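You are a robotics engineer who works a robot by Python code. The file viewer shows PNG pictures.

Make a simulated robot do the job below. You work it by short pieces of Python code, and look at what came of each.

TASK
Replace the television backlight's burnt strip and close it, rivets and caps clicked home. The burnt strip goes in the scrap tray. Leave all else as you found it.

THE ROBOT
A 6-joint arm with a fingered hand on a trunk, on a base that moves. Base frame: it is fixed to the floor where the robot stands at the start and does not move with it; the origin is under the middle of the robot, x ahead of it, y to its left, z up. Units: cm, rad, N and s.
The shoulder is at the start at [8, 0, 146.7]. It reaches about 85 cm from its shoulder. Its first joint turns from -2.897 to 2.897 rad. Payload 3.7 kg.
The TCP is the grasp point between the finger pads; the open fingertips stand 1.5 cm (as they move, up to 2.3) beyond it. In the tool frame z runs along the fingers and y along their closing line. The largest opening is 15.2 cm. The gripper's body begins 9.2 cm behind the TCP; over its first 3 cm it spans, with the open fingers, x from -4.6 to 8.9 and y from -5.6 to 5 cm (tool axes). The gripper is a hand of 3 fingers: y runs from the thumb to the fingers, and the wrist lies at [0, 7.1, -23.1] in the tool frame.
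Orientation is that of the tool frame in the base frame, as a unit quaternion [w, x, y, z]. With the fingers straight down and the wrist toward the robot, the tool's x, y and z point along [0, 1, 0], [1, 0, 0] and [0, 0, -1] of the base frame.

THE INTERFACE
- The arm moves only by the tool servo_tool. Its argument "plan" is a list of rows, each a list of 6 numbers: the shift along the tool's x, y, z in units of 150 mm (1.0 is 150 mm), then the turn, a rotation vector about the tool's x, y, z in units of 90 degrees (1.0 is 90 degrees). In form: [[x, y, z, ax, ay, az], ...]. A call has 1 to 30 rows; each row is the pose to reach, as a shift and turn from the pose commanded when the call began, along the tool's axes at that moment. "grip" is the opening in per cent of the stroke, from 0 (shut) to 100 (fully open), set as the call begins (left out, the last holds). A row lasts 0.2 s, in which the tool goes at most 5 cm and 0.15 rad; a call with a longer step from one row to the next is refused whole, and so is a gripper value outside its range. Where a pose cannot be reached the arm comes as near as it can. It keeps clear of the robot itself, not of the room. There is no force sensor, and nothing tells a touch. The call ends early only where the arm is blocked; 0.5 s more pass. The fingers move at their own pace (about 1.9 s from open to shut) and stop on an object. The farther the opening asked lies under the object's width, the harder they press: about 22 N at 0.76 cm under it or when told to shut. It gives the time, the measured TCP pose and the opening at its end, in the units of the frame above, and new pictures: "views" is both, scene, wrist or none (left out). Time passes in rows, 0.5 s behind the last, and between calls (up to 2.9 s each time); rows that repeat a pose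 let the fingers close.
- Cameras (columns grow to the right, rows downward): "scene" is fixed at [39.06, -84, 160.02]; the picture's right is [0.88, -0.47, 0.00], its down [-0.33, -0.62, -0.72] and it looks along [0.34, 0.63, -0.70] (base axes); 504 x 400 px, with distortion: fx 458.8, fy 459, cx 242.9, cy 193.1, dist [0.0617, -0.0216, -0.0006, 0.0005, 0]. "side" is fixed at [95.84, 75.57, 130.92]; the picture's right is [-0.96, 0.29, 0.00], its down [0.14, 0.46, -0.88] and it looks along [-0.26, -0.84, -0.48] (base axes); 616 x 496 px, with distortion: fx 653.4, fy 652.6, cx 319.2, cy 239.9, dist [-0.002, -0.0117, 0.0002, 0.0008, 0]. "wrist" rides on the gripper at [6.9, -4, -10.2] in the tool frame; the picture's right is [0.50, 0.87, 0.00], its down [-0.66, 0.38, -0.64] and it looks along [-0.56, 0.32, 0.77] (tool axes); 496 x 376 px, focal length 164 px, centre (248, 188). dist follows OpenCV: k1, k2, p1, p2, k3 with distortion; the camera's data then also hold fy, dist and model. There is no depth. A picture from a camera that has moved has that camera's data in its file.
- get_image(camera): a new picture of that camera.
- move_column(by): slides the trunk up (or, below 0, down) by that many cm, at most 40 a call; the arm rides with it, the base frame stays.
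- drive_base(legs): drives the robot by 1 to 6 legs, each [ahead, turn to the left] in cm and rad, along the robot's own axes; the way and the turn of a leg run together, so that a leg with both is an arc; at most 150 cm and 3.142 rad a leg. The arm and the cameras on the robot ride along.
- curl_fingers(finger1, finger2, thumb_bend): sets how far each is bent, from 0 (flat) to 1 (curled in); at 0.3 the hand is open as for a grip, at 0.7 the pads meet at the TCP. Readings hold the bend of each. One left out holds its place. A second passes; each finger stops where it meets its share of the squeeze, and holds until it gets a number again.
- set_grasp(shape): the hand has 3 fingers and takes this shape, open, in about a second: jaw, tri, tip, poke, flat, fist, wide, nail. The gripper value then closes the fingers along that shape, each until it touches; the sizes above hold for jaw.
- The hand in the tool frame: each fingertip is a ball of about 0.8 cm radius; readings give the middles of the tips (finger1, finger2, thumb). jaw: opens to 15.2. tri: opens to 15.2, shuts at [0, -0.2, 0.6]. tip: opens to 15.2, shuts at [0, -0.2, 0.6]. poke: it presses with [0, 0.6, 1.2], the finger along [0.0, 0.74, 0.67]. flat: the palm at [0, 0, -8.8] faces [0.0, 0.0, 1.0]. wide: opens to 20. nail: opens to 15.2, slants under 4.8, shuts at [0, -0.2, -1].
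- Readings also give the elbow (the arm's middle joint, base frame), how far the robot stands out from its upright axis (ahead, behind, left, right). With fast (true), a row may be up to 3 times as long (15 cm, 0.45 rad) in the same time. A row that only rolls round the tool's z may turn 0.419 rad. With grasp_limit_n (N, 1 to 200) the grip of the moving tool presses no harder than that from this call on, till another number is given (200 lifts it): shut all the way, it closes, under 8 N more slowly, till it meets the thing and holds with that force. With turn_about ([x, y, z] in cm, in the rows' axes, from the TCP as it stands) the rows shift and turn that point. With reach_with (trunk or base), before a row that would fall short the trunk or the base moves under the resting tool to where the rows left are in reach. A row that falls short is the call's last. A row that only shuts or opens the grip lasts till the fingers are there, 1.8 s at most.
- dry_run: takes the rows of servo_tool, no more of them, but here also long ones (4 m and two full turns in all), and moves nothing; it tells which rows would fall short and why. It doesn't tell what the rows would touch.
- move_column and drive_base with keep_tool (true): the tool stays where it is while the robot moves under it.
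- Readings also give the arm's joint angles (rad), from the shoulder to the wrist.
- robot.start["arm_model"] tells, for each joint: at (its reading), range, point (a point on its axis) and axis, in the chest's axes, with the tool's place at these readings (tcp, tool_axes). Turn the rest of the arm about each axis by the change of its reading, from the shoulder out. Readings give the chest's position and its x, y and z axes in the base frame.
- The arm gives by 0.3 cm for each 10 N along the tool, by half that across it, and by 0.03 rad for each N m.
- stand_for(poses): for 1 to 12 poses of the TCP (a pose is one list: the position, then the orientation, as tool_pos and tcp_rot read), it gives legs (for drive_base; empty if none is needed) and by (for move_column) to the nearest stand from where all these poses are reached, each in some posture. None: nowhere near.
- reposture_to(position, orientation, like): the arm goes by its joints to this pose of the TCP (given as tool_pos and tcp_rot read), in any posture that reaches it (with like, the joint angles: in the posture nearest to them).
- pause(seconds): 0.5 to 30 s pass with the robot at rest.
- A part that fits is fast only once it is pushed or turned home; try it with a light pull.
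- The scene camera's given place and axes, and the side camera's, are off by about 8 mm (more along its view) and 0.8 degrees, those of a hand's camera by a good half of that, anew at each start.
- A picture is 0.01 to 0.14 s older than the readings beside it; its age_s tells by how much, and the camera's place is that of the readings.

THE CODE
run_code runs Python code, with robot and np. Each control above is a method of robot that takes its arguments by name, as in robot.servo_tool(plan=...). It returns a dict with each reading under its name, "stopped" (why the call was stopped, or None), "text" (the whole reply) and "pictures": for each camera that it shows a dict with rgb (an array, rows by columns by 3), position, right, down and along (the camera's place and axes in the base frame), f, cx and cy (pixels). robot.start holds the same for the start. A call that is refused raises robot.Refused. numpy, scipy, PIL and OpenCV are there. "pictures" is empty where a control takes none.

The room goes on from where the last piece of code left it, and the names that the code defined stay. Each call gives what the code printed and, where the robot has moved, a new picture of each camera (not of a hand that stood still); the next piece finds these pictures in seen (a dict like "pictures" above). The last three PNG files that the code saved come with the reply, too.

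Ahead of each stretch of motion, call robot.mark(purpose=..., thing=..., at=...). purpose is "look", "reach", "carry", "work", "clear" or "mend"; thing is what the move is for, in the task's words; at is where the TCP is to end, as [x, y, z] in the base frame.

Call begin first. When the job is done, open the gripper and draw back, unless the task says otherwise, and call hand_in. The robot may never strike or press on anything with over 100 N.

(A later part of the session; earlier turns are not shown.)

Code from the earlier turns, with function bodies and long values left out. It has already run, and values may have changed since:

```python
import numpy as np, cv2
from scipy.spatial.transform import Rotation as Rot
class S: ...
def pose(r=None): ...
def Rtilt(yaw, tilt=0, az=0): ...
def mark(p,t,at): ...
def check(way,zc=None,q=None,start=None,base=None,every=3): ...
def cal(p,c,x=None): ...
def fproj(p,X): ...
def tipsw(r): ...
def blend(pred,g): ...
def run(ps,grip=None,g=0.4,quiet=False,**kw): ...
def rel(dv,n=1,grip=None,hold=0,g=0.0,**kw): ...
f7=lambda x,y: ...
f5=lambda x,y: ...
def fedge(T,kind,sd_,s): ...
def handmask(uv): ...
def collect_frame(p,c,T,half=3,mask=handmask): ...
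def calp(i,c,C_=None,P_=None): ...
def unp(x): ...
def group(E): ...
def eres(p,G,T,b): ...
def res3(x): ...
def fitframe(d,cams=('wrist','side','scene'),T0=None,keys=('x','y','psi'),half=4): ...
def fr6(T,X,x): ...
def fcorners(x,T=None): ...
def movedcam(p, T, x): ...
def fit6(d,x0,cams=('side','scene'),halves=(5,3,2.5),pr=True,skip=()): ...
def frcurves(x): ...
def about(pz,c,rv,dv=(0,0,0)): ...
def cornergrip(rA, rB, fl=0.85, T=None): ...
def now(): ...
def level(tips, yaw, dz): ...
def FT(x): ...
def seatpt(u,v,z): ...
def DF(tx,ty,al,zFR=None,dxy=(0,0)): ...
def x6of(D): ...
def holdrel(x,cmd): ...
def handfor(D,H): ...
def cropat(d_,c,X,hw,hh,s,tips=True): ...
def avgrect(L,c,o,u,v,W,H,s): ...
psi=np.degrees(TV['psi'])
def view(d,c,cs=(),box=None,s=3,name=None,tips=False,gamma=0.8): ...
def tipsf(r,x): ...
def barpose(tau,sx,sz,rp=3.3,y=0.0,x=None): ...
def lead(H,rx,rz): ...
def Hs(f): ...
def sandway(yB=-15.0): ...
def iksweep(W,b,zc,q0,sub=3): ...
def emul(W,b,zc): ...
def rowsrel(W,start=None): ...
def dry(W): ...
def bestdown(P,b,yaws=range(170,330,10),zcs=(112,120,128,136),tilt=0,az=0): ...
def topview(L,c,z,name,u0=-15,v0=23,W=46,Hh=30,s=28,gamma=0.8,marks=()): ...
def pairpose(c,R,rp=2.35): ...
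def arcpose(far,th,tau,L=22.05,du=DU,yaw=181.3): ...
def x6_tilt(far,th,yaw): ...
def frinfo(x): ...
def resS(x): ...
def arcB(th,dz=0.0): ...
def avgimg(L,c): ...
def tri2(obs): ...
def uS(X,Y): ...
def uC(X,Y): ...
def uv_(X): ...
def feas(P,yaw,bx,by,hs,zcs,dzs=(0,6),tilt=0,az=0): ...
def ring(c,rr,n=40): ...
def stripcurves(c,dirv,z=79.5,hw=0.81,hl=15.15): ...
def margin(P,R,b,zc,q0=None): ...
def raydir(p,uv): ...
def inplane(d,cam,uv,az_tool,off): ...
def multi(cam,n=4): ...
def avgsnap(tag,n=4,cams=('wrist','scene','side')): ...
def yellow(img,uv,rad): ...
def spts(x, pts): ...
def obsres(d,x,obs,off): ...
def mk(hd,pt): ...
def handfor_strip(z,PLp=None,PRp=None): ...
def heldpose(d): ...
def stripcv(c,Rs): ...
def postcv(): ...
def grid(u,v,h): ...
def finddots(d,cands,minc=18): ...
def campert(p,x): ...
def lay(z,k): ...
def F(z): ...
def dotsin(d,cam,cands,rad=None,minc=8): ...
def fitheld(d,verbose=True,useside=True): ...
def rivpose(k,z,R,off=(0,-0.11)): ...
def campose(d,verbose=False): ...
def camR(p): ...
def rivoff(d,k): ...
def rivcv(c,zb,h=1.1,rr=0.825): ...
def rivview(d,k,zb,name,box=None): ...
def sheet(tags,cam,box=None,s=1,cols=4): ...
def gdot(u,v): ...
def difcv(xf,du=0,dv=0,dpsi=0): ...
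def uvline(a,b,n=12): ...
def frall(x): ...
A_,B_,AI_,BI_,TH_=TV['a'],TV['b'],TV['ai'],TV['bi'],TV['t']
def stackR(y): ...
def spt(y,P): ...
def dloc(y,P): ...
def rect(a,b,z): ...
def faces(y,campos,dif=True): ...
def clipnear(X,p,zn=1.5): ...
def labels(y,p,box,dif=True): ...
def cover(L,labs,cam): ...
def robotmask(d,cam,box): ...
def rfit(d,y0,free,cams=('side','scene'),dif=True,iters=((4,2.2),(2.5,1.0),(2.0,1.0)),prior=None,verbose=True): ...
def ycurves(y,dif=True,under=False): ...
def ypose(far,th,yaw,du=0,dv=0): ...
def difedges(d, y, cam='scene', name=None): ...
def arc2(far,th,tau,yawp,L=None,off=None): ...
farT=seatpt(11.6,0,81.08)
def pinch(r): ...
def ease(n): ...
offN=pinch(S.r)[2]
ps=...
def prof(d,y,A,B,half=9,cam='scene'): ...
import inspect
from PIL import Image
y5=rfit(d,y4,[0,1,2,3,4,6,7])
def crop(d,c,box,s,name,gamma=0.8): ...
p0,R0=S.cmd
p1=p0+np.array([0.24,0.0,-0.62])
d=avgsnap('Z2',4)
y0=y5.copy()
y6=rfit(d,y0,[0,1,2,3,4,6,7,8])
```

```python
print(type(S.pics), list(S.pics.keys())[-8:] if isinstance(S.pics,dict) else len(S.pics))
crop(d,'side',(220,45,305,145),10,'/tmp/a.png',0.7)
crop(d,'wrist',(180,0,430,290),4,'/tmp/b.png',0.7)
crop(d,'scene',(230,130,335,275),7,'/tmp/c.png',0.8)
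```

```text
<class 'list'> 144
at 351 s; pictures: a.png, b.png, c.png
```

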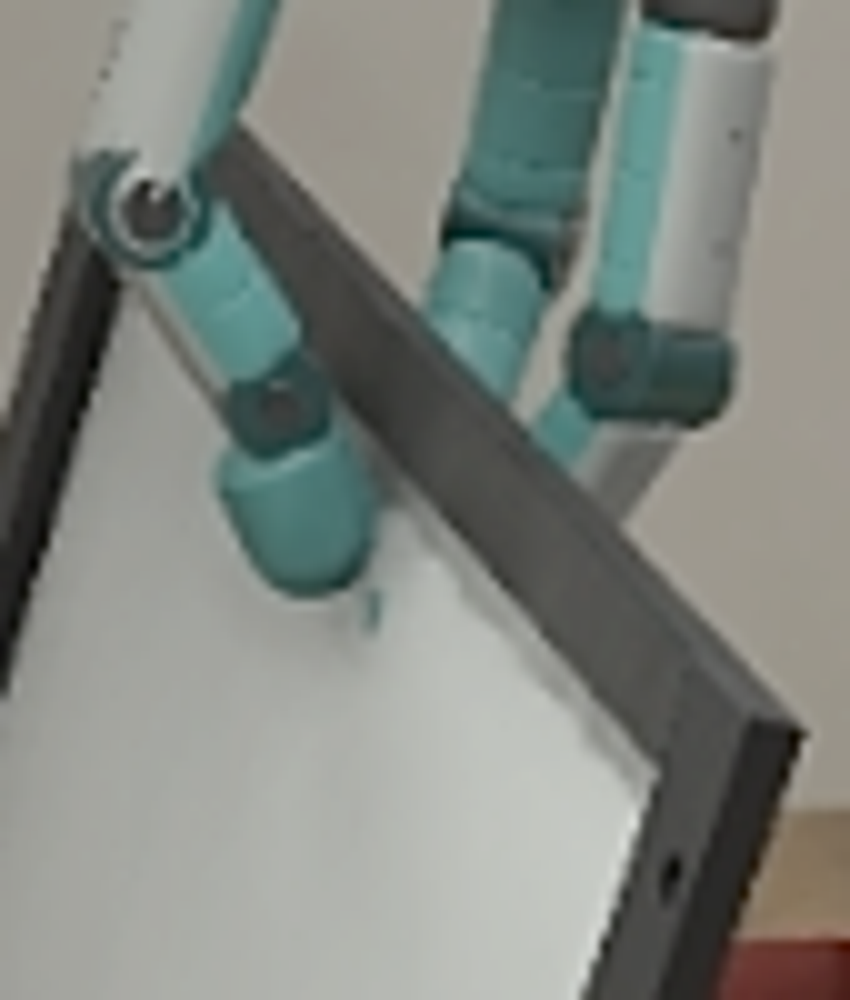

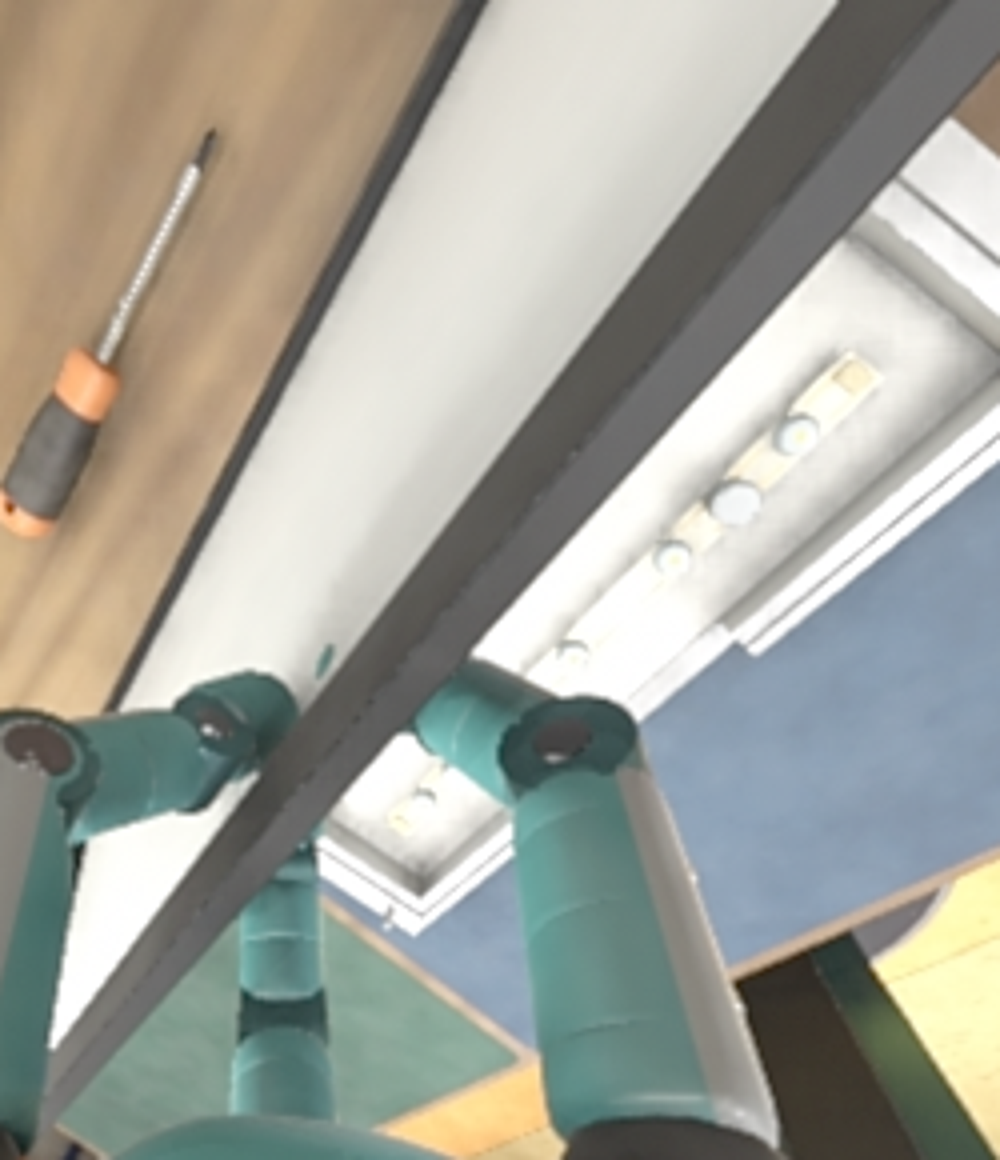

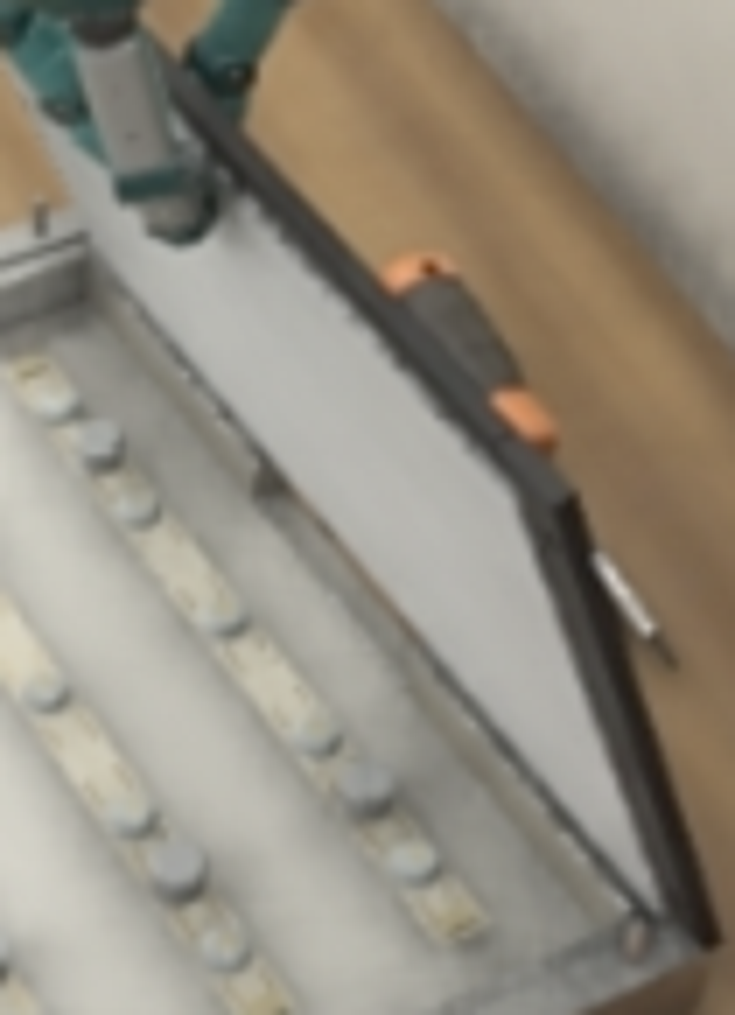

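```python
P,R=pose()
print('reading',P, 'cmd',S.cmd[0])
pn=P+R@offN
print('pinch',pn, uv_(pn))
for e in S.pics[-6:]:
    r=e['r']; Pp,Rr=pose(r); pp=Pp+Rr@offN
    print(e['tag'],r['time_s'],Pp,np.round(uv_(pp),2),round(pp[2],2))
u,v=uv_(pn)[:2]
for fu,fz in ((11.76,81.01),(11.6,81.08)):
    print(fu,fz,'L',np.hypot(fu-u,pn[2]-fz),'th',np.degrees(np.arctan2(pn[2]-fz,fu-u)))
print(arc2(farT,70,17,psi), psi)
print(ease(10))
import dis; dis.dis(arc2)
```

```text
reading [ 75.88 -20.59 101.61] cmd [ 75.805 -20.478 101.822]
pinch [ 75.787 -20.615 101.07 ] [  4.376  -0.101 101.07 ]
P2 342.5 [ 50.09 -16.65  99.12] [-21.38   4.01  98.58] 98.58
P3 347.0 [ 76.59 -20.53 104.38] [  5.09  -0.05 103.84] 103.84
P4 348.9 [ 75.98 -20.61 101.88] [  4.48  -0.12 101.34] 101.34
Z0 348.9 [ 75.98 -20.61 101.88] [  4.48  -0.12 101.34] 101.34
Z1 349.9 [ 75.64 -20.67 102.23] [  4.14  -0.18 101.69] 101.69
Z2 351.4 [ 75.88 -20.59 101.61] [  4.38  -0.1  101.07] 101.07
11.76 81.01 L 21.37578383073917 th 69.7927843572768
11.6 81.08 L 21.255199045240484 th 70.13236013505437
(array([ 75.746, -20.489, 101.828]), array([[ 0.007, -0.956,  0.292],
       [-1.   , -0.007,  0.002],
       [-0.   , -0.292, -0.956]])) 0.39193036069952747
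[0.031 0.125 0.25  0.375 0.5   0.625 0.75  0.875 0.969 1.   ]
  7           RESUME                   0

  8           LOAD_FAST                4 (L)
              POP_JUMP_IF_NOT_NONE     6 (to L1)
              LOAD_GLOBAL              0 (LN)
              JUMP_FORWARD             1 (to L2)
      L1:     LOAD_FAST                4 (L)
      L2:     STORE_FAST_LOAD_FAST    69 (L, off)
              POP_JUMP_IF_NOT_NONE     6 (to L3)
              LOAD_GLOBAL              2 (offN)
              JUMP_FORWARD             1 (to L4)
      L3:     LOAD_FAST                5 (off)
      L4:     STORE_FAST               5 (off)

  9           LOAD_GLOBAL              4 (np)
              LOAD_ATTR                7 (radians + NULL|self)
              LOAD_FAST                1 (th)
              CALL                     1
              STORE_FAST               6 (t)
              LOAD_GLOBAL              4 (np)
              LOAD_ATTR                9 (array + NULL|self)
              LOAD_GLOBAL              4 (np)
              LOAD_ATTR               11 (cos + NULL|self)
              LOAD_GLOBAL              4 (np)
              LOAD_ATTR                7 (radians + NULL|self)
              LOAD_FAST                3 (yawp)
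              CALL                     1
              CALL                     1
              LOAD_GLOBAL              4 (np)
              LOAD_ATTR               13 (sin + NULL|self)
              LOAD_GLOBAL              4 (np)
              LOAD_ATTR                7 (radians + NULL|self)
              LOAD_FAST                3 (yawp)
              CALL                     1
              CALL                     1
              LOAD_CONST               1 (0)
              BUILD_LIST               3
              CALL                     1
              STORE_FAST               7 (du)

 10           LOAD_GLOBAL              4 (np)
              LOAD_ATTR                9 (array + NULL|self)
              LOAD_FAST                0 (far)
              LOAD_GLOBAL             14 (float)
              CALL                     2
              LOAD_FAST_LOAD_FAST    116 (du, L)
              BINARY_OP                5 (*)
              LOAD_GLOBAL              4 (np)
              LOAD_ATTR               11 (cos + NULL|self)
              LOAD_FAST                6 (t)
              CALL                     1
              BINARY_OP                5 (*)
              BINARY_OP               10 (-)
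              LOAD_CONST               1 (0)
              LOAD_CONST               1 (0)
              LOAD_FAST                4 (L)
              LOAD_GLOBAL              4 (np)
              LOAD_ATTR               13 (sin + NULL|self)
              LOAD_FAST                6 (t)
              CALL                     1
              BINARY_OP                5 (*)
              BUILD_LIST               3
              BINARY_OP                0 (+)
              STORE_FAST               8 (p)
              LOAD_GLOBAL             17 (Rtilt + NULL)
              LOAD_CONST               2 (180)
              LOAD_FAST                3 (yawp)
              BINARY_OP                0 (+)
              LOAD_FAST_LOAD_FAST     35 (tau, yawp)
              CALL                     3
              STORE_FAST_LOAD_FAST   152 (R, p)
              LOAD_FAST_LOAD_FAST    149 (R, off)
              BINARY_OP                4 (@)
              BINARY_OP               10 (-)
              LOAD_FAST                9 (R)
              BUILD_TUPLE              2
              RETURN_VALUE
at 351 s; pictures: none, as the robot has not moved
```

```python
LN=21.38
def arc3(th,fu=11.68,press=0.1,v=0.05,yawt=0.55,tau=None,L=None):
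    t=np.radians(th); L=LN if L is None else L
    tau=60-43*th/70 if tau is None else tau
    u=fu-(L-press)*np.cos(t); z=80.97+0.125*np.cos(t)+(L-press)*np.sin(t)
    p=np.array(seatpt(u,v,z)); R=Rtilt(180+yawt,tau,yawt)
    return p-R@offN,R
S.cmd=blend(S.cmd,pose(),0.8)
print(S.cmd[0], arc3(69.8))
e=ease(7)
ps=[arc3(69.8+(50-69.8)*s) for s in e]
for p,R in ps: print(p)
print(check(ps,every=1))
mark('carry','diffuser and frame',ps[-1][0])
run(ps,g=0.3)
d=avgsnap('Z3',4)
y0=ypose(np.array(seatpt(11.9,-0.1,81.25)),50,0.4,1.1,0)
print(y0)
y7=rfit(d,y0,[0,1,2,3,4,6,7,8])
crop(d,'side',(220,90,400,320),5,'/tmp/a.png',0.7)
crop(d,'scene',(180,120,350,300),6,'/tmp/c.png',0.8)
```

```text
Traceback (most recent call last):
  File "code214", line 8, in <module>
    S.cmd=blend(S.cmd,pose(),0.8)
          ~~~~~^^^^^^^^^^^^^^^^^^
TypeError: blend() takes 2 positional arguments but 3 were given
at 351 s; pictures: none, as the robot has not moved
```

```python
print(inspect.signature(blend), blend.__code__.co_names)
P,R=pose()
S.cmd=(0.8*P+0.2*S.cmd[0], R)
print(S.cmd[0], arc3(69.8))
e=ease(7)
ps=[arc3(69.8+(50-69.8)*s) for s in e]
for p,R in ps: print(p)
print(check(ps,every=1))
mark('carry','diffuser and frame',ps[-1][0])
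run(ps,g=0.3)
d=avgsnap('Z3',4)
y0=ypose(np.array(seatpt(11.9,-0.1,81.25)),50,0.4,1.1,0)
print(y0)
y7=rfit(d,y0,[0,1,2,3,4,6,7,8])
crop(d,'side',(220,90,400,320),5,'/tmp/a.png',0.7)
crop(d,'scene',(180,120,350,300),6,'/tmp/c.png',0.8)
```

```text
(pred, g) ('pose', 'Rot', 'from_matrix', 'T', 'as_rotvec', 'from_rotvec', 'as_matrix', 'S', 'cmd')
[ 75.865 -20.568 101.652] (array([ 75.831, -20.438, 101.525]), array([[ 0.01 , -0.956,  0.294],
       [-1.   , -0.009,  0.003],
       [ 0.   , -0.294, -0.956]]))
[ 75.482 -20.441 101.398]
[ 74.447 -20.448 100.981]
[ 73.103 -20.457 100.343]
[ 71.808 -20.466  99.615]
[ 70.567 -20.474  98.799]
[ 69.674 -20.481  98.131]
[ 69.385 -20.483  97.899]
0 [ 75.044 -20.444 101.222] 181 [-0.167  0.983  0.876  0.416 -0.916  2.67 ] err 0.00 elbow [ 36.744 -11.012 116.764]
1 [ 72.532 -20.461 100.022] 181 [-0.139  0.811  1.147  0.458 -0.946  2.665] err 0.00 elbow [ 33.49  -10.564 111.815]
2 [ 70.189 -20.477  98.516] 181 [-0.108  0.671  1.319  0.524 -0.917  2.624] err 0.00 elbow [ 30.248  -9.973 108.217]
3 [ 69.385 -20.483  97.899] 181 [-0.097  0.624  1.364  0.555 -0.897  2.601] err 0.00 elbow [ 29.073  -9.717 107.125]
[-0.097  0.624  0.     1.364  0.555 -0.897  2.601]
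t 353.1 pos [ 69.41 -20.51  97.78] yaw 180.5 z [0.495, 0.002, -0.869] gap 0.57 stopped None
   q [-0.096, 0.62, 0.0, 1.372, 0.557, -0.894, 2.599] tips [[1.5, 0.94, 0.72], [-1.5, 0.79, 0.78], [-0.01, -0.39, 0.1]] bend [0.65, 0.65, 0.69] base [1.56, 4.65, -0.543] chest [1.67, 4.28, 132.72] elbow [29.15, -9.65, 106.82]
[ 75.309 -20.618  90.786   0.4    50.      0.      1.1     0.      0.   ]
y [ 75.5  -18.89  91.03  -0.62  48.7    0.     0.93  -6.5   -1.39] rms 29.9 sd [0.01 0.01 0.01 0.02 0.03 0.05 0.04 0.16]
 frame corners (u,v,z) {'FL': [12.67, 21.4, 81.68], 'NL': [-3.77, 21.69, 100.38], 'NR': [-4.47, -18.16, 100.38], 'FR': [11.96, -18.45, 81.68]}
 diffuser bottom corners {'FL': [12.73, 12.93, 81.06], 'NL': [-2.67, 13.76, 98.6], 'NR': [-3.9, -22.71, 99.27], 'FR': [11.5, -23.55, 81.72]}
at 353 s; pictures: scene, wrist, side, a.png, c.png
```

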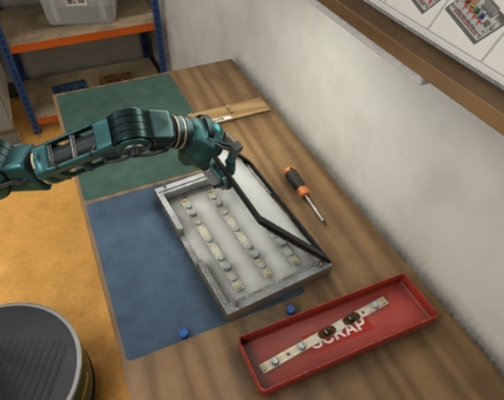

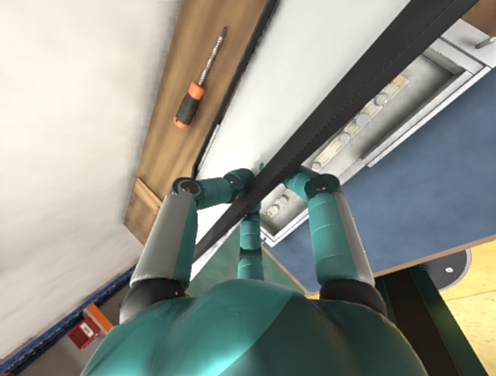

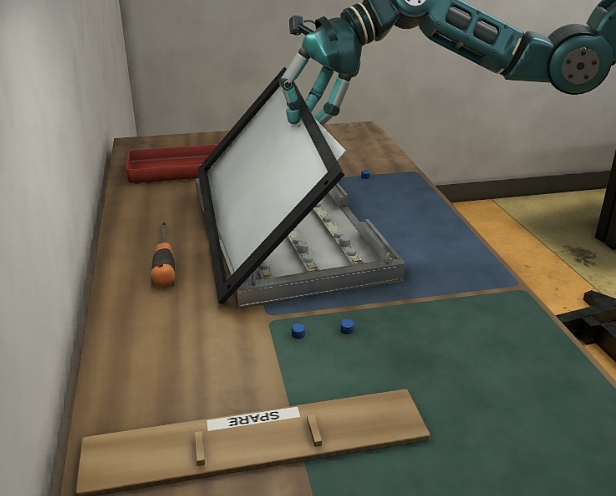

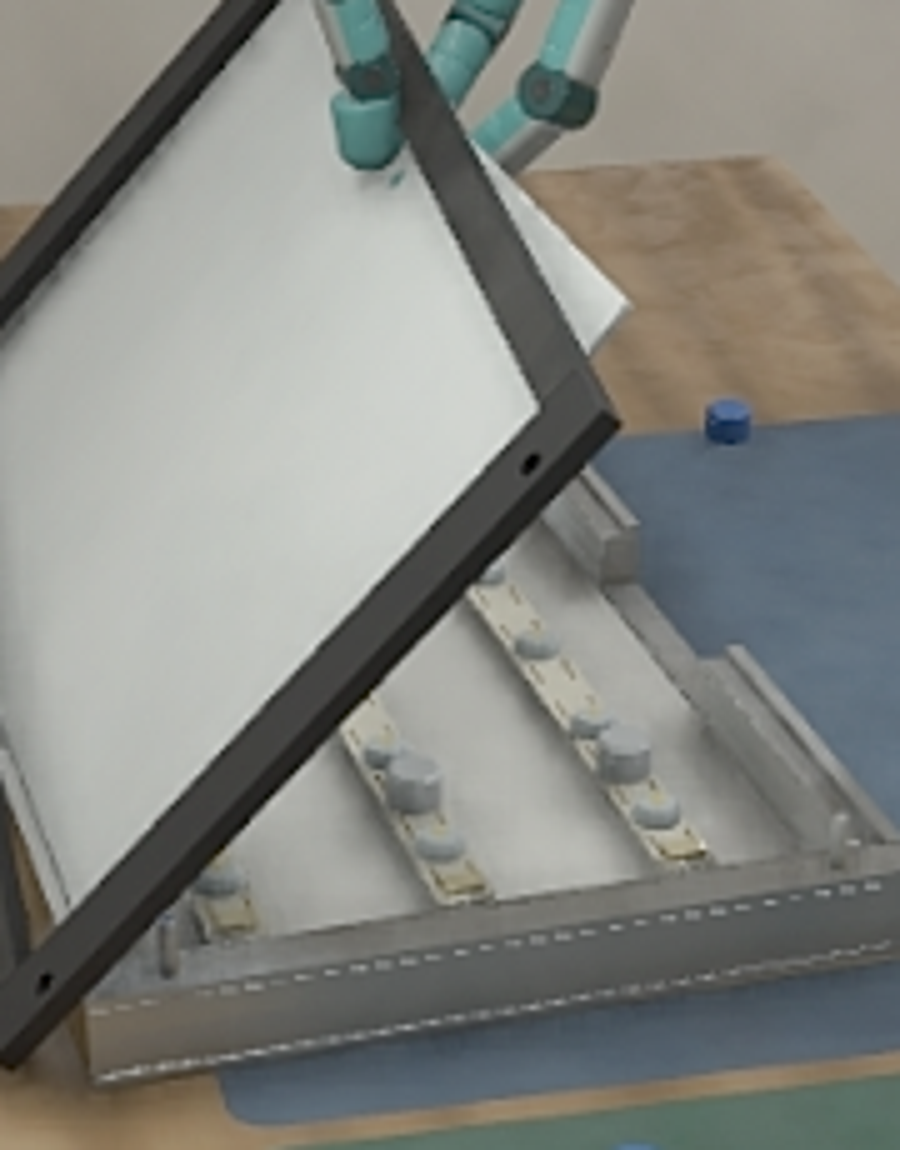

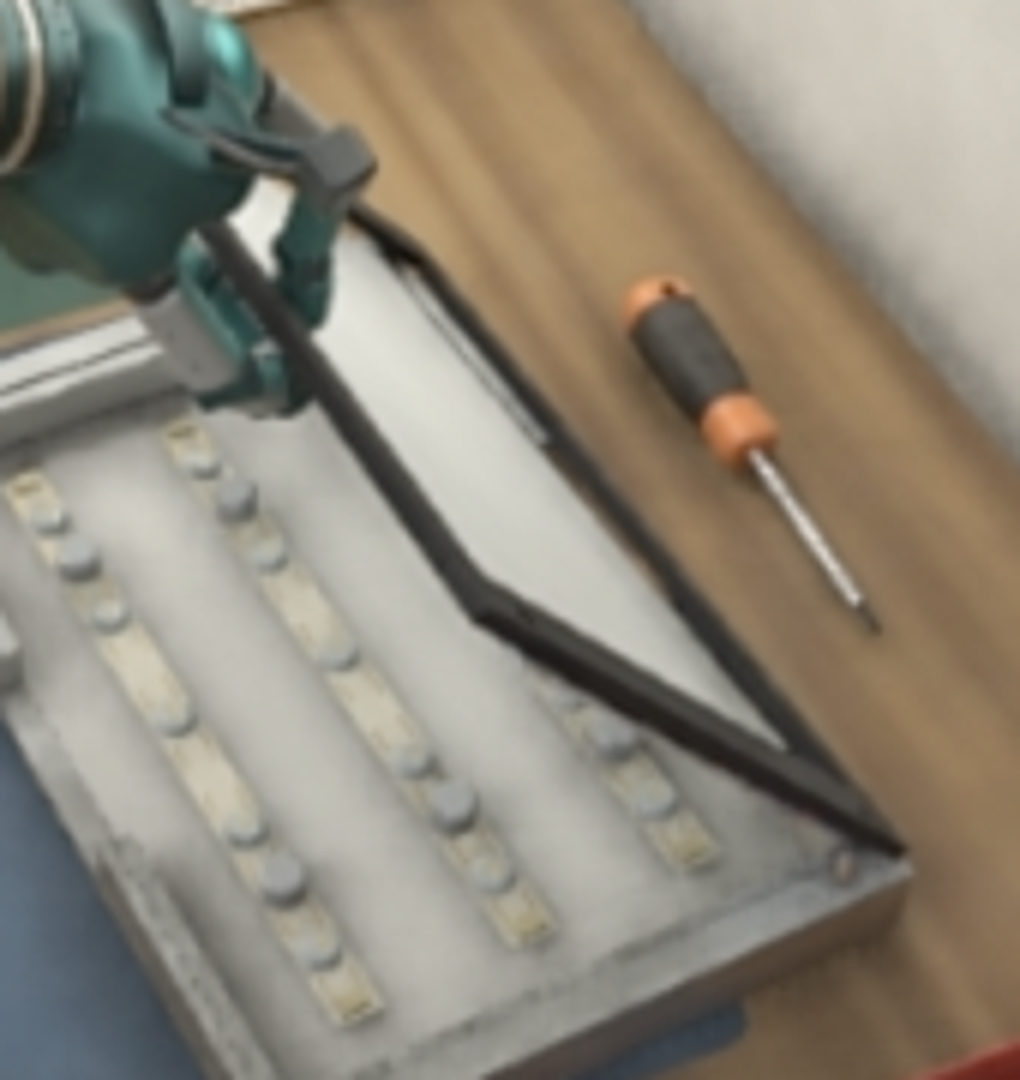

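```python
dis.dis(stackR); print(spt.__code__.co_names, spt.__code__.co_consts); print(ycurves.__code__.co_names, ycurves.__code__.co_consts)
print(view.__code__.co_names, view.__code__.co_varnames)
crop(d,'side',(185,55,360,320),4,'/tmp/a.png',0.7)
crop(d,'side',(195,240,275,315),12,'/tmp/b.png',0.6)
crop(d,'side',(185,130,245,210),12,'/tmp/c.png',0.6)
```

```text
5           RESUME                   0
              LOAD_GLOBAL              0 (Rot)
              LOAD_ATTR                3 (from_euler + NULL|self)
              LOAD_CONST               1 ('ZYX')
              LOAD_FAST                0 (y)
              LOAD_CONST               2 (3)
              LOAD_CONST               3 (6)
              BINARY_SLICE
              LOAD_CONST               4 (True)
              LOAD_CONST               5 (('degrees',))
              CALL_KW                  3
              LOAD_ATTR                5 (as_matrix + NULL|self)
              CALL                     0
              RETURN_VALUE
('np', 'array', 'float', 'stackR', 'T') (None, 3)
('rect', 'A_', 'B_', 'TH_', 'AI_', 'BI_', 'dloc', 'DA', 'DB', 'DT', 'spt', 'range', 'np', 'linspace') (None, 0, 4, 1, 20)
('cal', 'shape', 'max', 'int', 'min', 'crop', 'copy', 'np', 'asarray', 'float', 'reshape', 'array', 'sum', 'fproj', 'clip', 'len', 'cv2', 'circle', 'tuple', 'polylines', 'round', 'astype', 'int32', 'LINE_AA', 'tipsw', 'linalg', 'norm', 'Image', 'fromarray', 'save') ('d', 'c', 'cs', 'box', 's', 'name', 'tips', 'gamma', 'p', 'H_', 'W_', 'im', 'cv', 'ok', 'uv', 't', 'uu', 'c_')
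at 353 s; pictures: a.png, b.png, c.png
```

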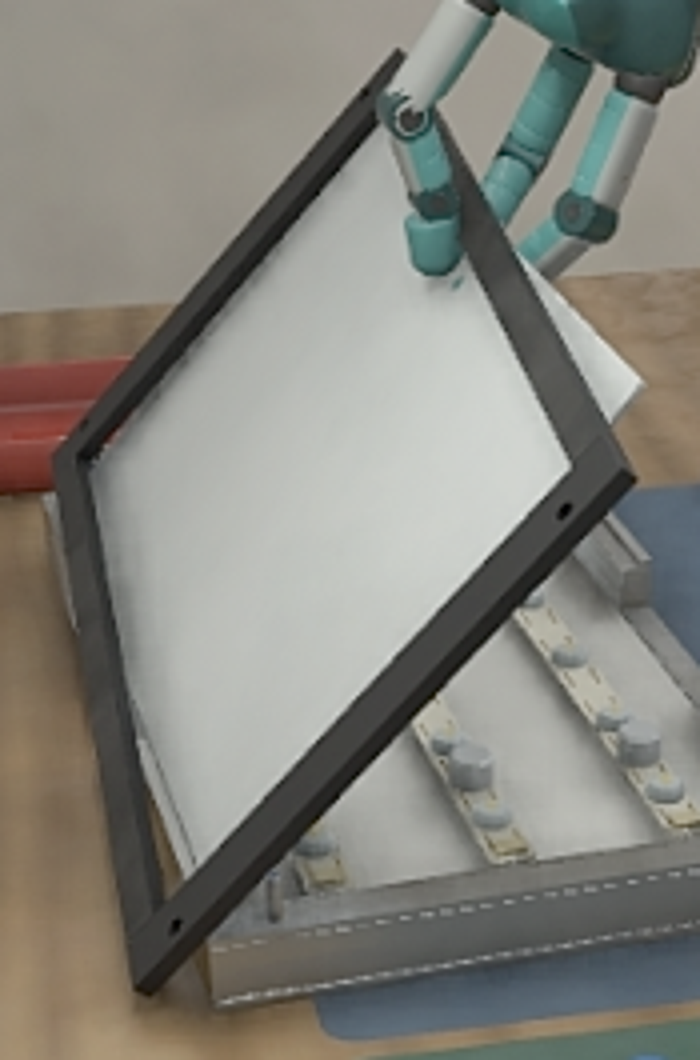

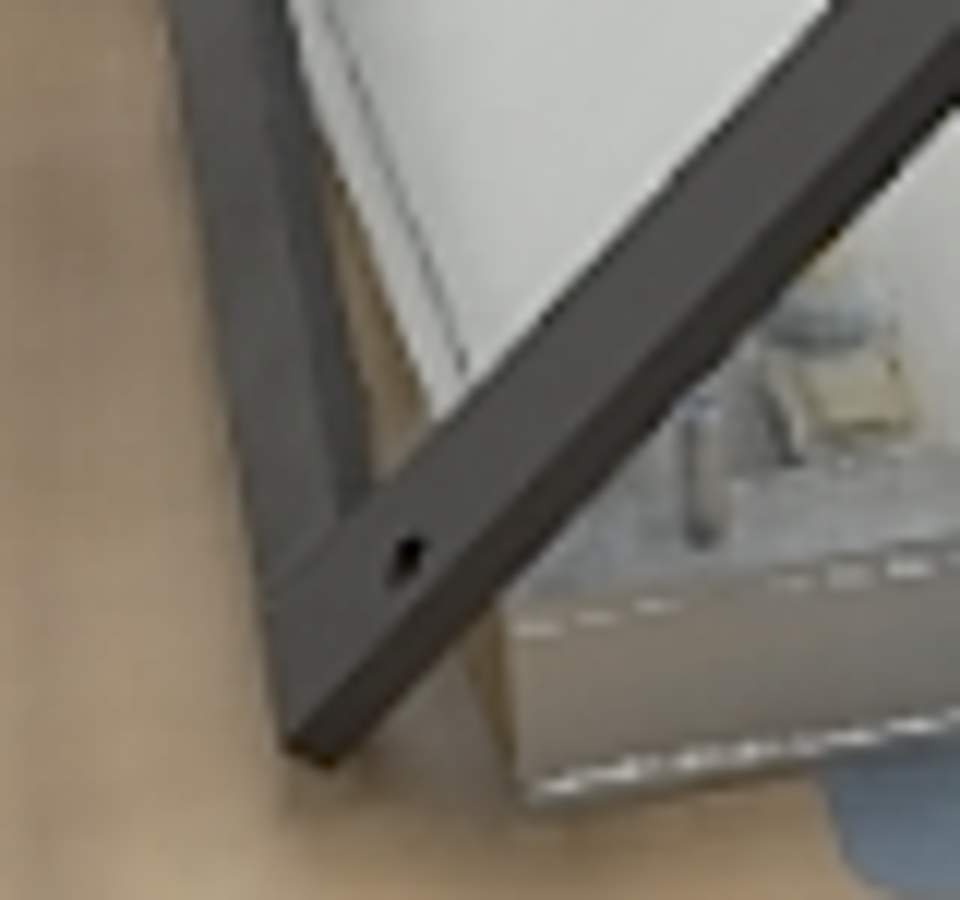

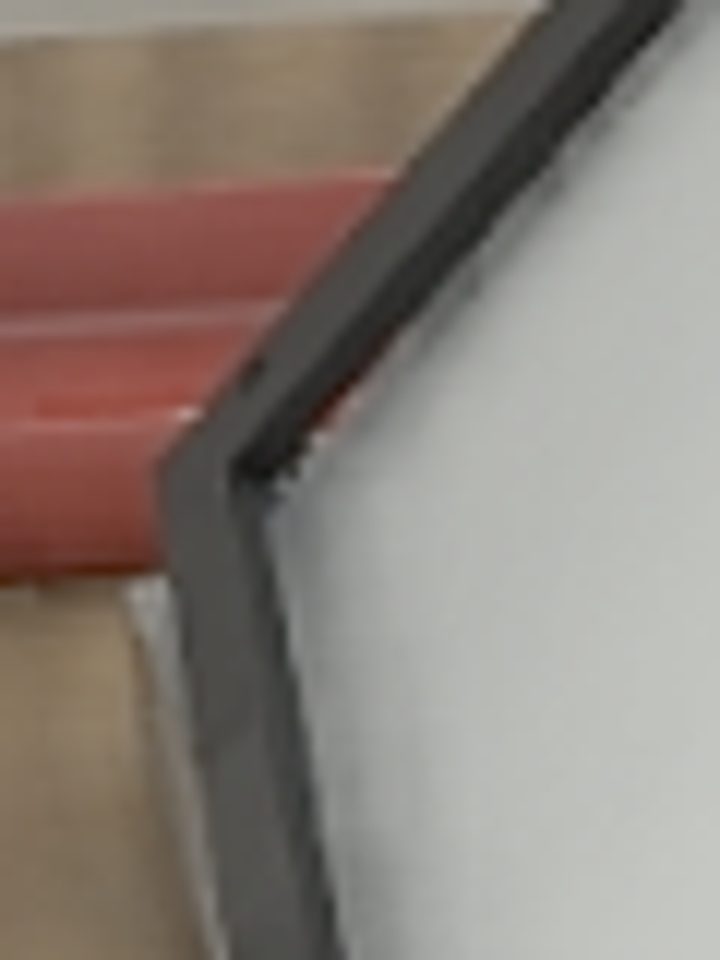

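```python
from scipy.optimize import least_squares
print(A_,B_,TH_,AI_,BI_)
dZ3=d
ps_=cal(d,'side') if 'd' in inspect.signature(cal).parameters else None
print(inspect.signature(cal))
print(spt(y6,[[A_,B_,0],[A_,B_,TH_]]))
```

```text
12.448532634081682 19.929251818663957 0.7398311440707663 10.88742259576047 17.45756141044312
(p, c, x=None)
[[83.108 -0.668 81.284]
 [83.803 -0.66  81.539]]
at 353 s; pictures: none, as the robot has not moved
```

```python
def pj(d,c,X): return np.asarray(fproj(cal(d[c],c),np.asarray(X,float).reshape(-1,3))).reshape(-1,2)
# spt frame: z from 0 (bottom) to TH_ (top)
obs=[('side',[-A_,B_,TH_],(338,164.2)),('side',[-A_,B_,0],(344.2,175)),('side',[-9.97,19.16,TH_],(326.2,182.7)),('side',[9.97,19.16,TH_],(229,286.5)),
('side',[A_,B_,TH_],(218.5,301.2)),('side',[A_,B_,0],(222.5,303.7)),('side',[A_,-B_,TH_],(198.2,169.5)),('side',[9.97,-19.16,TH_],(206,161)),('side',[-9.97,-19.16,TH_],(276.2,78.2)),('side',[-A_,-B_,TH_],(285,67)),
('scene',[A_,-B_,TH_],(330.8,261.0)),('scene',[A_,B_,TH_],(250,161.7)),('scene',[-A_,-B_,0],(260,223.5))]
def res(x):
    y=np.r_[x,0,0,0]
    return np.concatenate([pj(d,c,spt(y,[P]))[0]-(np.array(o)-0.5) for c,P,o in obs])
s=least_squares(res,np.r_[75.5,-20,90.5,-5,50,0.],loss='soft_l1')
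print(s.x, np.round(s.fun,1))
y8=rfit(d,np.r_[s.x,0,0,0],[0,1,2,3,4,5],dif=False)
def frinfo2(y):
    out={}
    for n,(a,b) in dict(FL=(1,1),NL=(-1,1),NR=(-1,-1),FR=(1,-1)).items():
        X=spt(y,[[a*A_,b*B_,0]])[0]; out[n]=np.round(uv_(X),2)
    return out
print(frinfo2(y8))
P,R=pose(); pn=P+R@offN
print('pinch in frame coords',(pn-y8[:3])@stackR(y8), 'tips',(np.array(tipsw(S.r))-y8[:3])@stackR(y8))
print('frame axes',stackR(y8))
view(d,'side',ycurves(y8,dif=False),(185,55,360,320),4,'/tmp/a.png')
view(d,'scene',ycurves(y8,dif=False),(180,120,350,300),5,'/tmp/b.png')
```

```text
[ 76.202 -19.423  90.126  -9.918  48.518  -7.456] [ 2.2  6.2  0.1 -1.5 -0.4 -1.  -0.  -0.4 -0.1  0.4  0.1  0.2 -0.3 -0.3  0.4  0.4 -0.3  0.8 -0.7 -0.3  0.6  1.   2.   0.1 -3.  -0.8]
y [ 76.16 -19.57  89.98  -9.96  48.37  -7.78   0.     0.     0.  ] rms 12.7 sd [0.   0.01 0.01 0.03 0.02 0.03]
 frame corners (u,v,z) {'FL': [14.46, 19.24, 78.88], 'NL': [-1.81, 22.21, 97.49], 'NR': [-4.94, -17.36, 101.08], 'FR': [11.33, -20.33, 82.47]}
{'FL': array([14.46, 19.24, 78.88]), 'NL': array([-1.81, 22.21, 97.49]), 'NR': array([ -4.94, -17.36, 101.08]), 'FR': array([ 11.33, -20.33,  82.47])}
pinch in frame coords [-9.707 -2.093 -0.292] tips [[-9.447 -3.549 -1.018]
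 [-9.713 -0.559 -0.886]
 [-9.965 -2.088  0.408]]
frame axes [[ 0.654  0.072  0.753]
 [-0.115  0.993  0.005]
 [-0.747 -0.09   0.658]]
Traceback (most recent call last):
  File "code218", line 21, in <module>
    view(d,'side',ycurves(y8,dif=False),(185,55,360,320),4,'/tmp/a.png')
    ~~~~^^^^^^^^^^^^^^^^^^^^^^^^^^^^^^^^^^^^^^^^^^^^^^^^^^^^^^^^^^^^^^^^
  File "code89", line 4, in view
    im=crop(d,c,box,s,gamma).copy()
       ~~~~^^^^^^^^^^^^^^^^^
  File "code209", line 4, in crop
    im=Image.fromarray(im).crop(box); im=im.resize((im.width*s,im.height*s),Image.BICUBIC); im.save(name); return im
                                                                                            ~~~~~~~^^^^^^
ValueError: unknown file extension:
at 353 s; pictures: none, as the robot has not moved
```

```python
def crop(d,c,box,s,gamma=0.8):
    im=np.clip(np.asarray(d[c]['rgb'],float),0,255)/255
    im=(im**gamma*255).astype(np.uint8)
    im=Image.fromarray(im).crop(tuple(int(b) for b in box)); im=im.resize((int(im.width*s),int(im.height*s)),Image.BICUBIC)
    return np.array(im)
def crp(d,c,box,s,name,gamma=0.8):
    Image.fromarray(crop(d,c,box,s,gamma)).save(name)
view(d,'side',ycurves(y8,dif=False),(185,55,360,320),4,'/tmp/a.png')
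view(d,'scene',ycurves(y8,dif=False),(180,120,350,300),5,'/tmp/b.png')
view(d,'wrist',ycurves(y8,dif=False),(100,0,496,330),2.5 if False else 3,'/tmp/c.png')
```

```text
at 353 s; pictures: a.png, b.png, c.png
```

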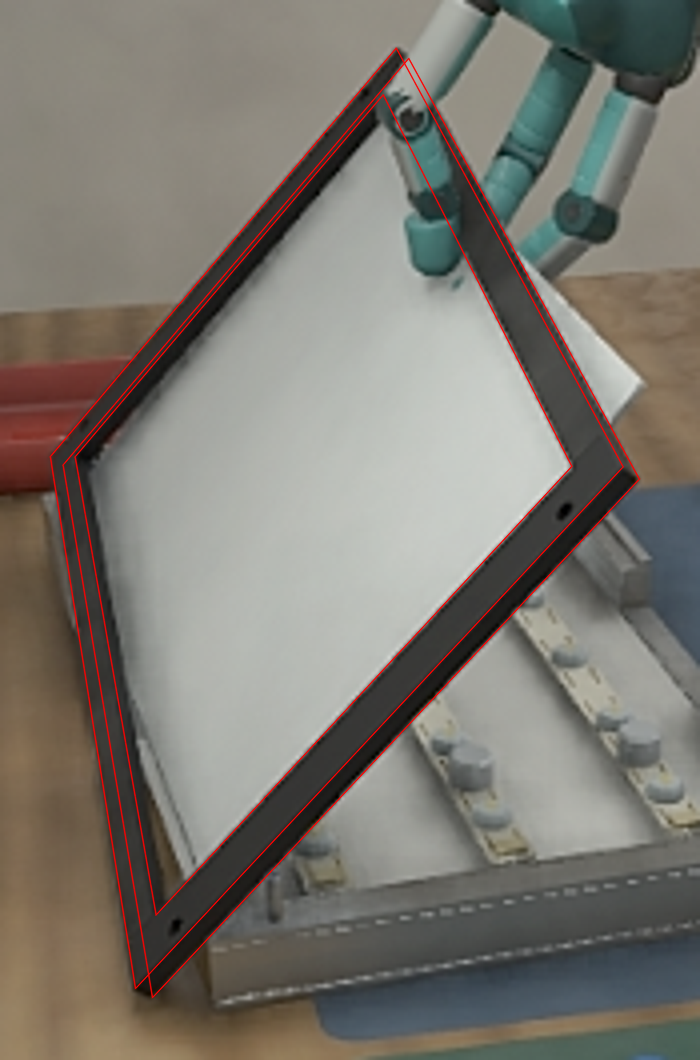

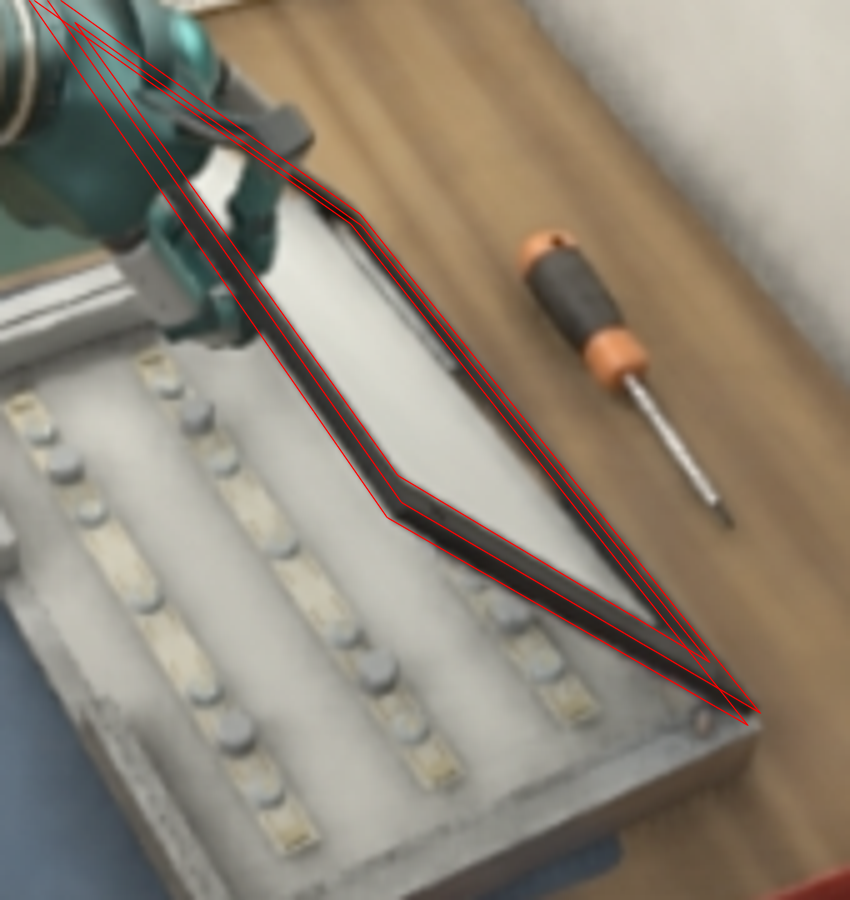

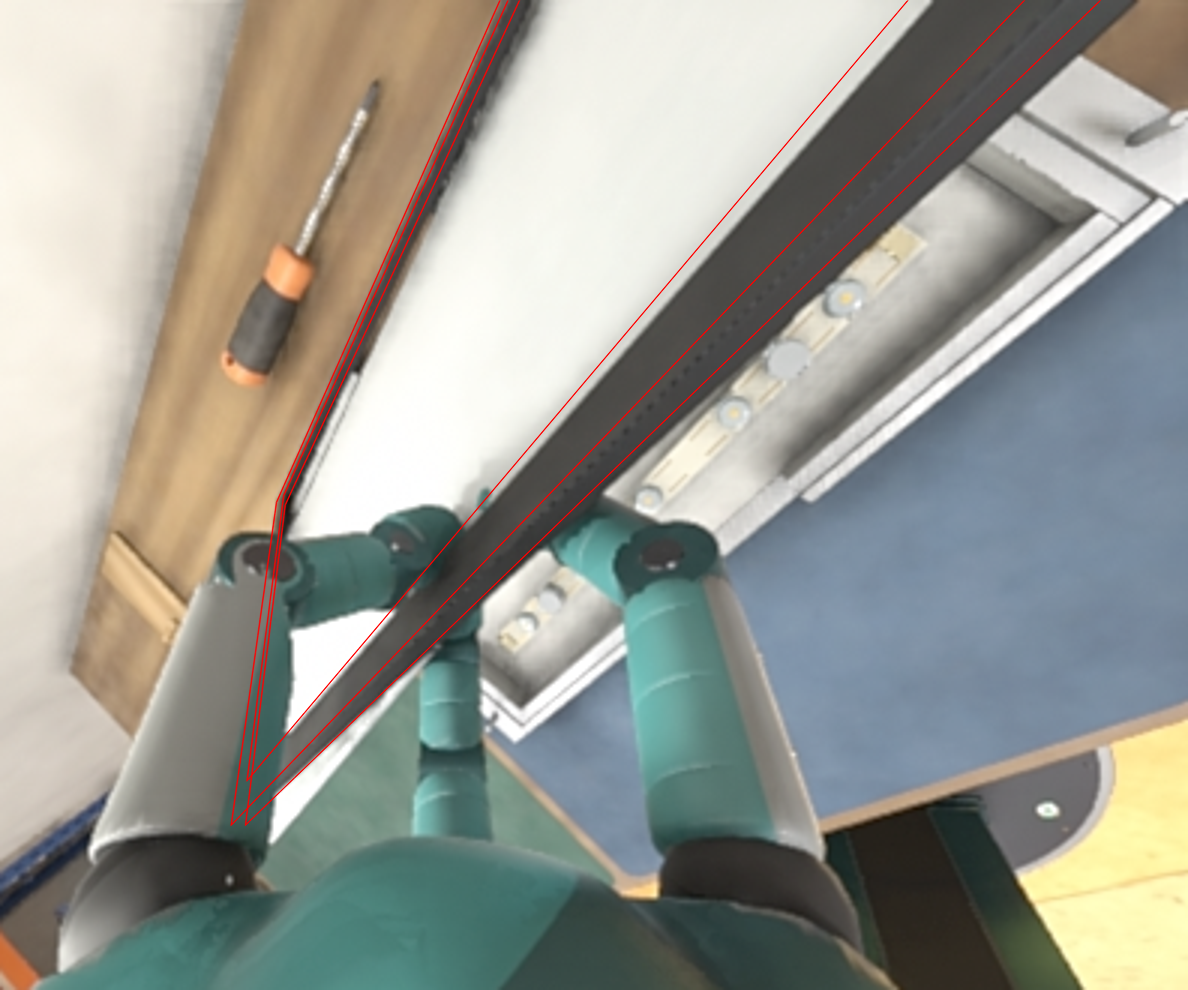

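```python
def difpose(r,fu=11.72,v=0.0,rot=0.0):
    P,R=pose(r); pn=P+R@offN; u=uv_(pn)[0]
    th=np.degrees(np.arctan2(pn[2]-81.05,fu-u)); t=np.radians(th)
    far=np.array(seatpt(fu,v,80.97+0.125*np.cos(t)))
    Rm=Rot.from_euler('ZYZ',[psi,th,rot],degrees=True).as_matrix()
    return far-Rm@np.array([11.68,0,0]),Rm,th,np.hypot(pn[2]-81.05,fu-u)
def boxcv(c,Rm,a,b,h,faces=(1,-1)):
    cs=[]
    for s in faces:
        K=[(a,b),(-a,b),(-a,-b),(a,-b),(a,b)]
        for i in range(4):
            cs.append(c+np.linspace(np.r_[K[i],s*h],np.r_[K[i+1],s*h],20)@Rm.T)
    return cs
c,Rm,th,L=difpose(S.r); print(c,th,L)
cs=boxcv(c,Rm,11.68,18.25,0.125,(1,))
view(d,'side',cs,(300,110,360,175),14,'/tmp/a.png')
view(d,'side',cs,(195,130,260,300),6,'/tmp/b.png')
view(d,'scene',cs,(225,140,340,275),8,'/tmp/c.png')
```

```text
[ 75.586 -20.515  89.968] 49.77026767548219 21.196906062530033
at 353 s; pictures: a.png, b.png, c.png
```

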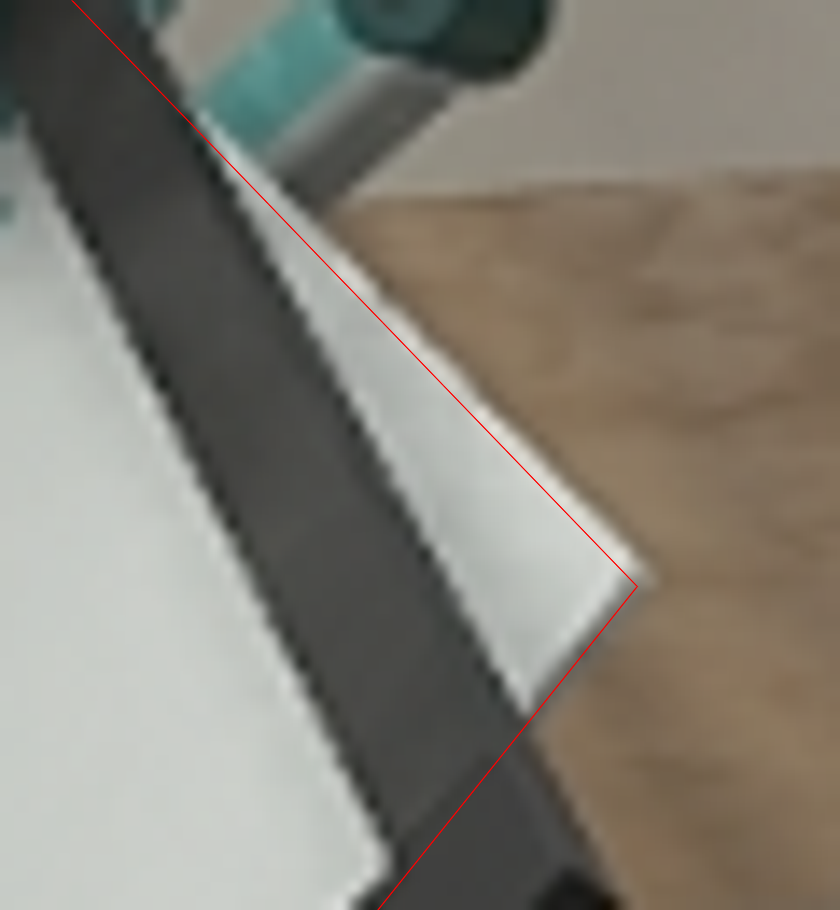

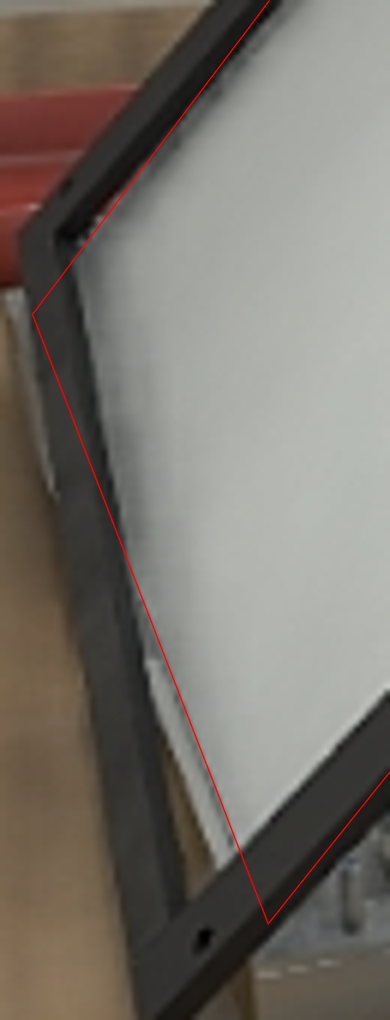

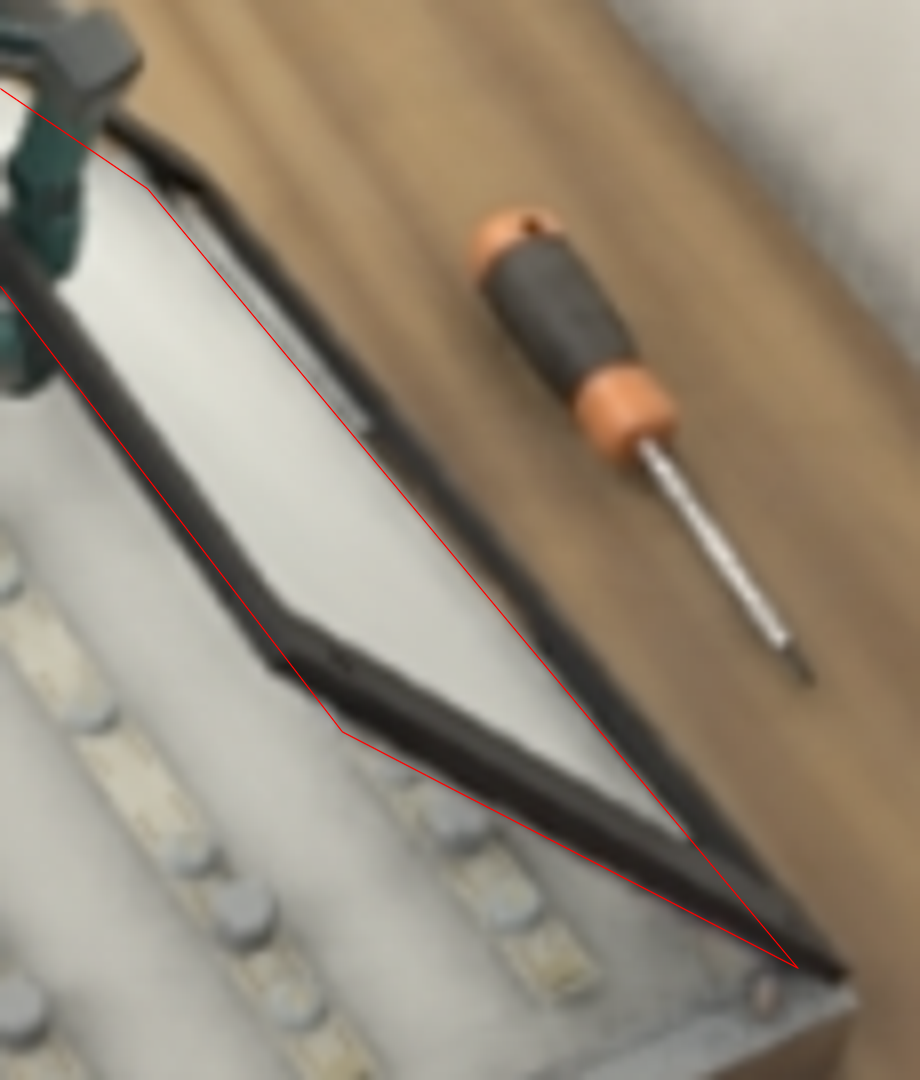

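```python
e=ease(12)
ps=[arc3(50+(14-50)*s,fu=11.70,press=0.05,v=0.03,yawt=0.45) for s in e]
print(ps[-1][0])
print(check(ps,every=3))
mark('carry','diffuser and frame',ps[-1][0])
run(ps,g=0.3)
d=avgsnap('Z4',4)
crp(d,'side',(185,120,430,320),4,'/tmp/a.png',0.7)
crp(d,'scene',(140,130,350,330),5,'/tmp/b.png',0.8)
```

```text
[ 62.183 -20.552  86.749]
0 [ 68.592 -20.508  97.26 ] 180 [-0.084  0.579  1.405  0.588 -0.873  2.574] err 0.00 elbow [ 27.902  -9.418 106.083]
3 [ 63.452 -20.543  90.268] 180 [ 0.013  0.29   1.43   1.2   -0.608  1.961] err 0.00 elbow [ 19.667  -6.776 101.028]
5 [ 62.183 -20.552  86.749] 180 [ 0.046  0.243  1.277  1.689 -0.602  1.445] err 0.00 elbow [ 18.171  -6.3   100.442]
[ 0.046  0.243  0.     1.277  1.689 -0.602  1.445]
t 356.1 pos [ 62.19 -20.65  86.94] yaw 180.6 z [0.785, 0.005, -0.619] gap 0.57 stopped None
   q [0.051, 0.241, 0.0, 1.285, 1.688, -0.607, 1.447] tips [[1.5, 0.94, 0.72], [-1.5, 0.79, 0.78], [-0.01, -0.39, 0.1]] bend [0.65, 0.65, 0.69] base [1.56, 4.65, -0.543] chest [1.67, 4.3, 132.72] elbow [18.02, -6.37, 100.57]
at 356 s; pictures: scene, wrist, side, a.png, b.png
```

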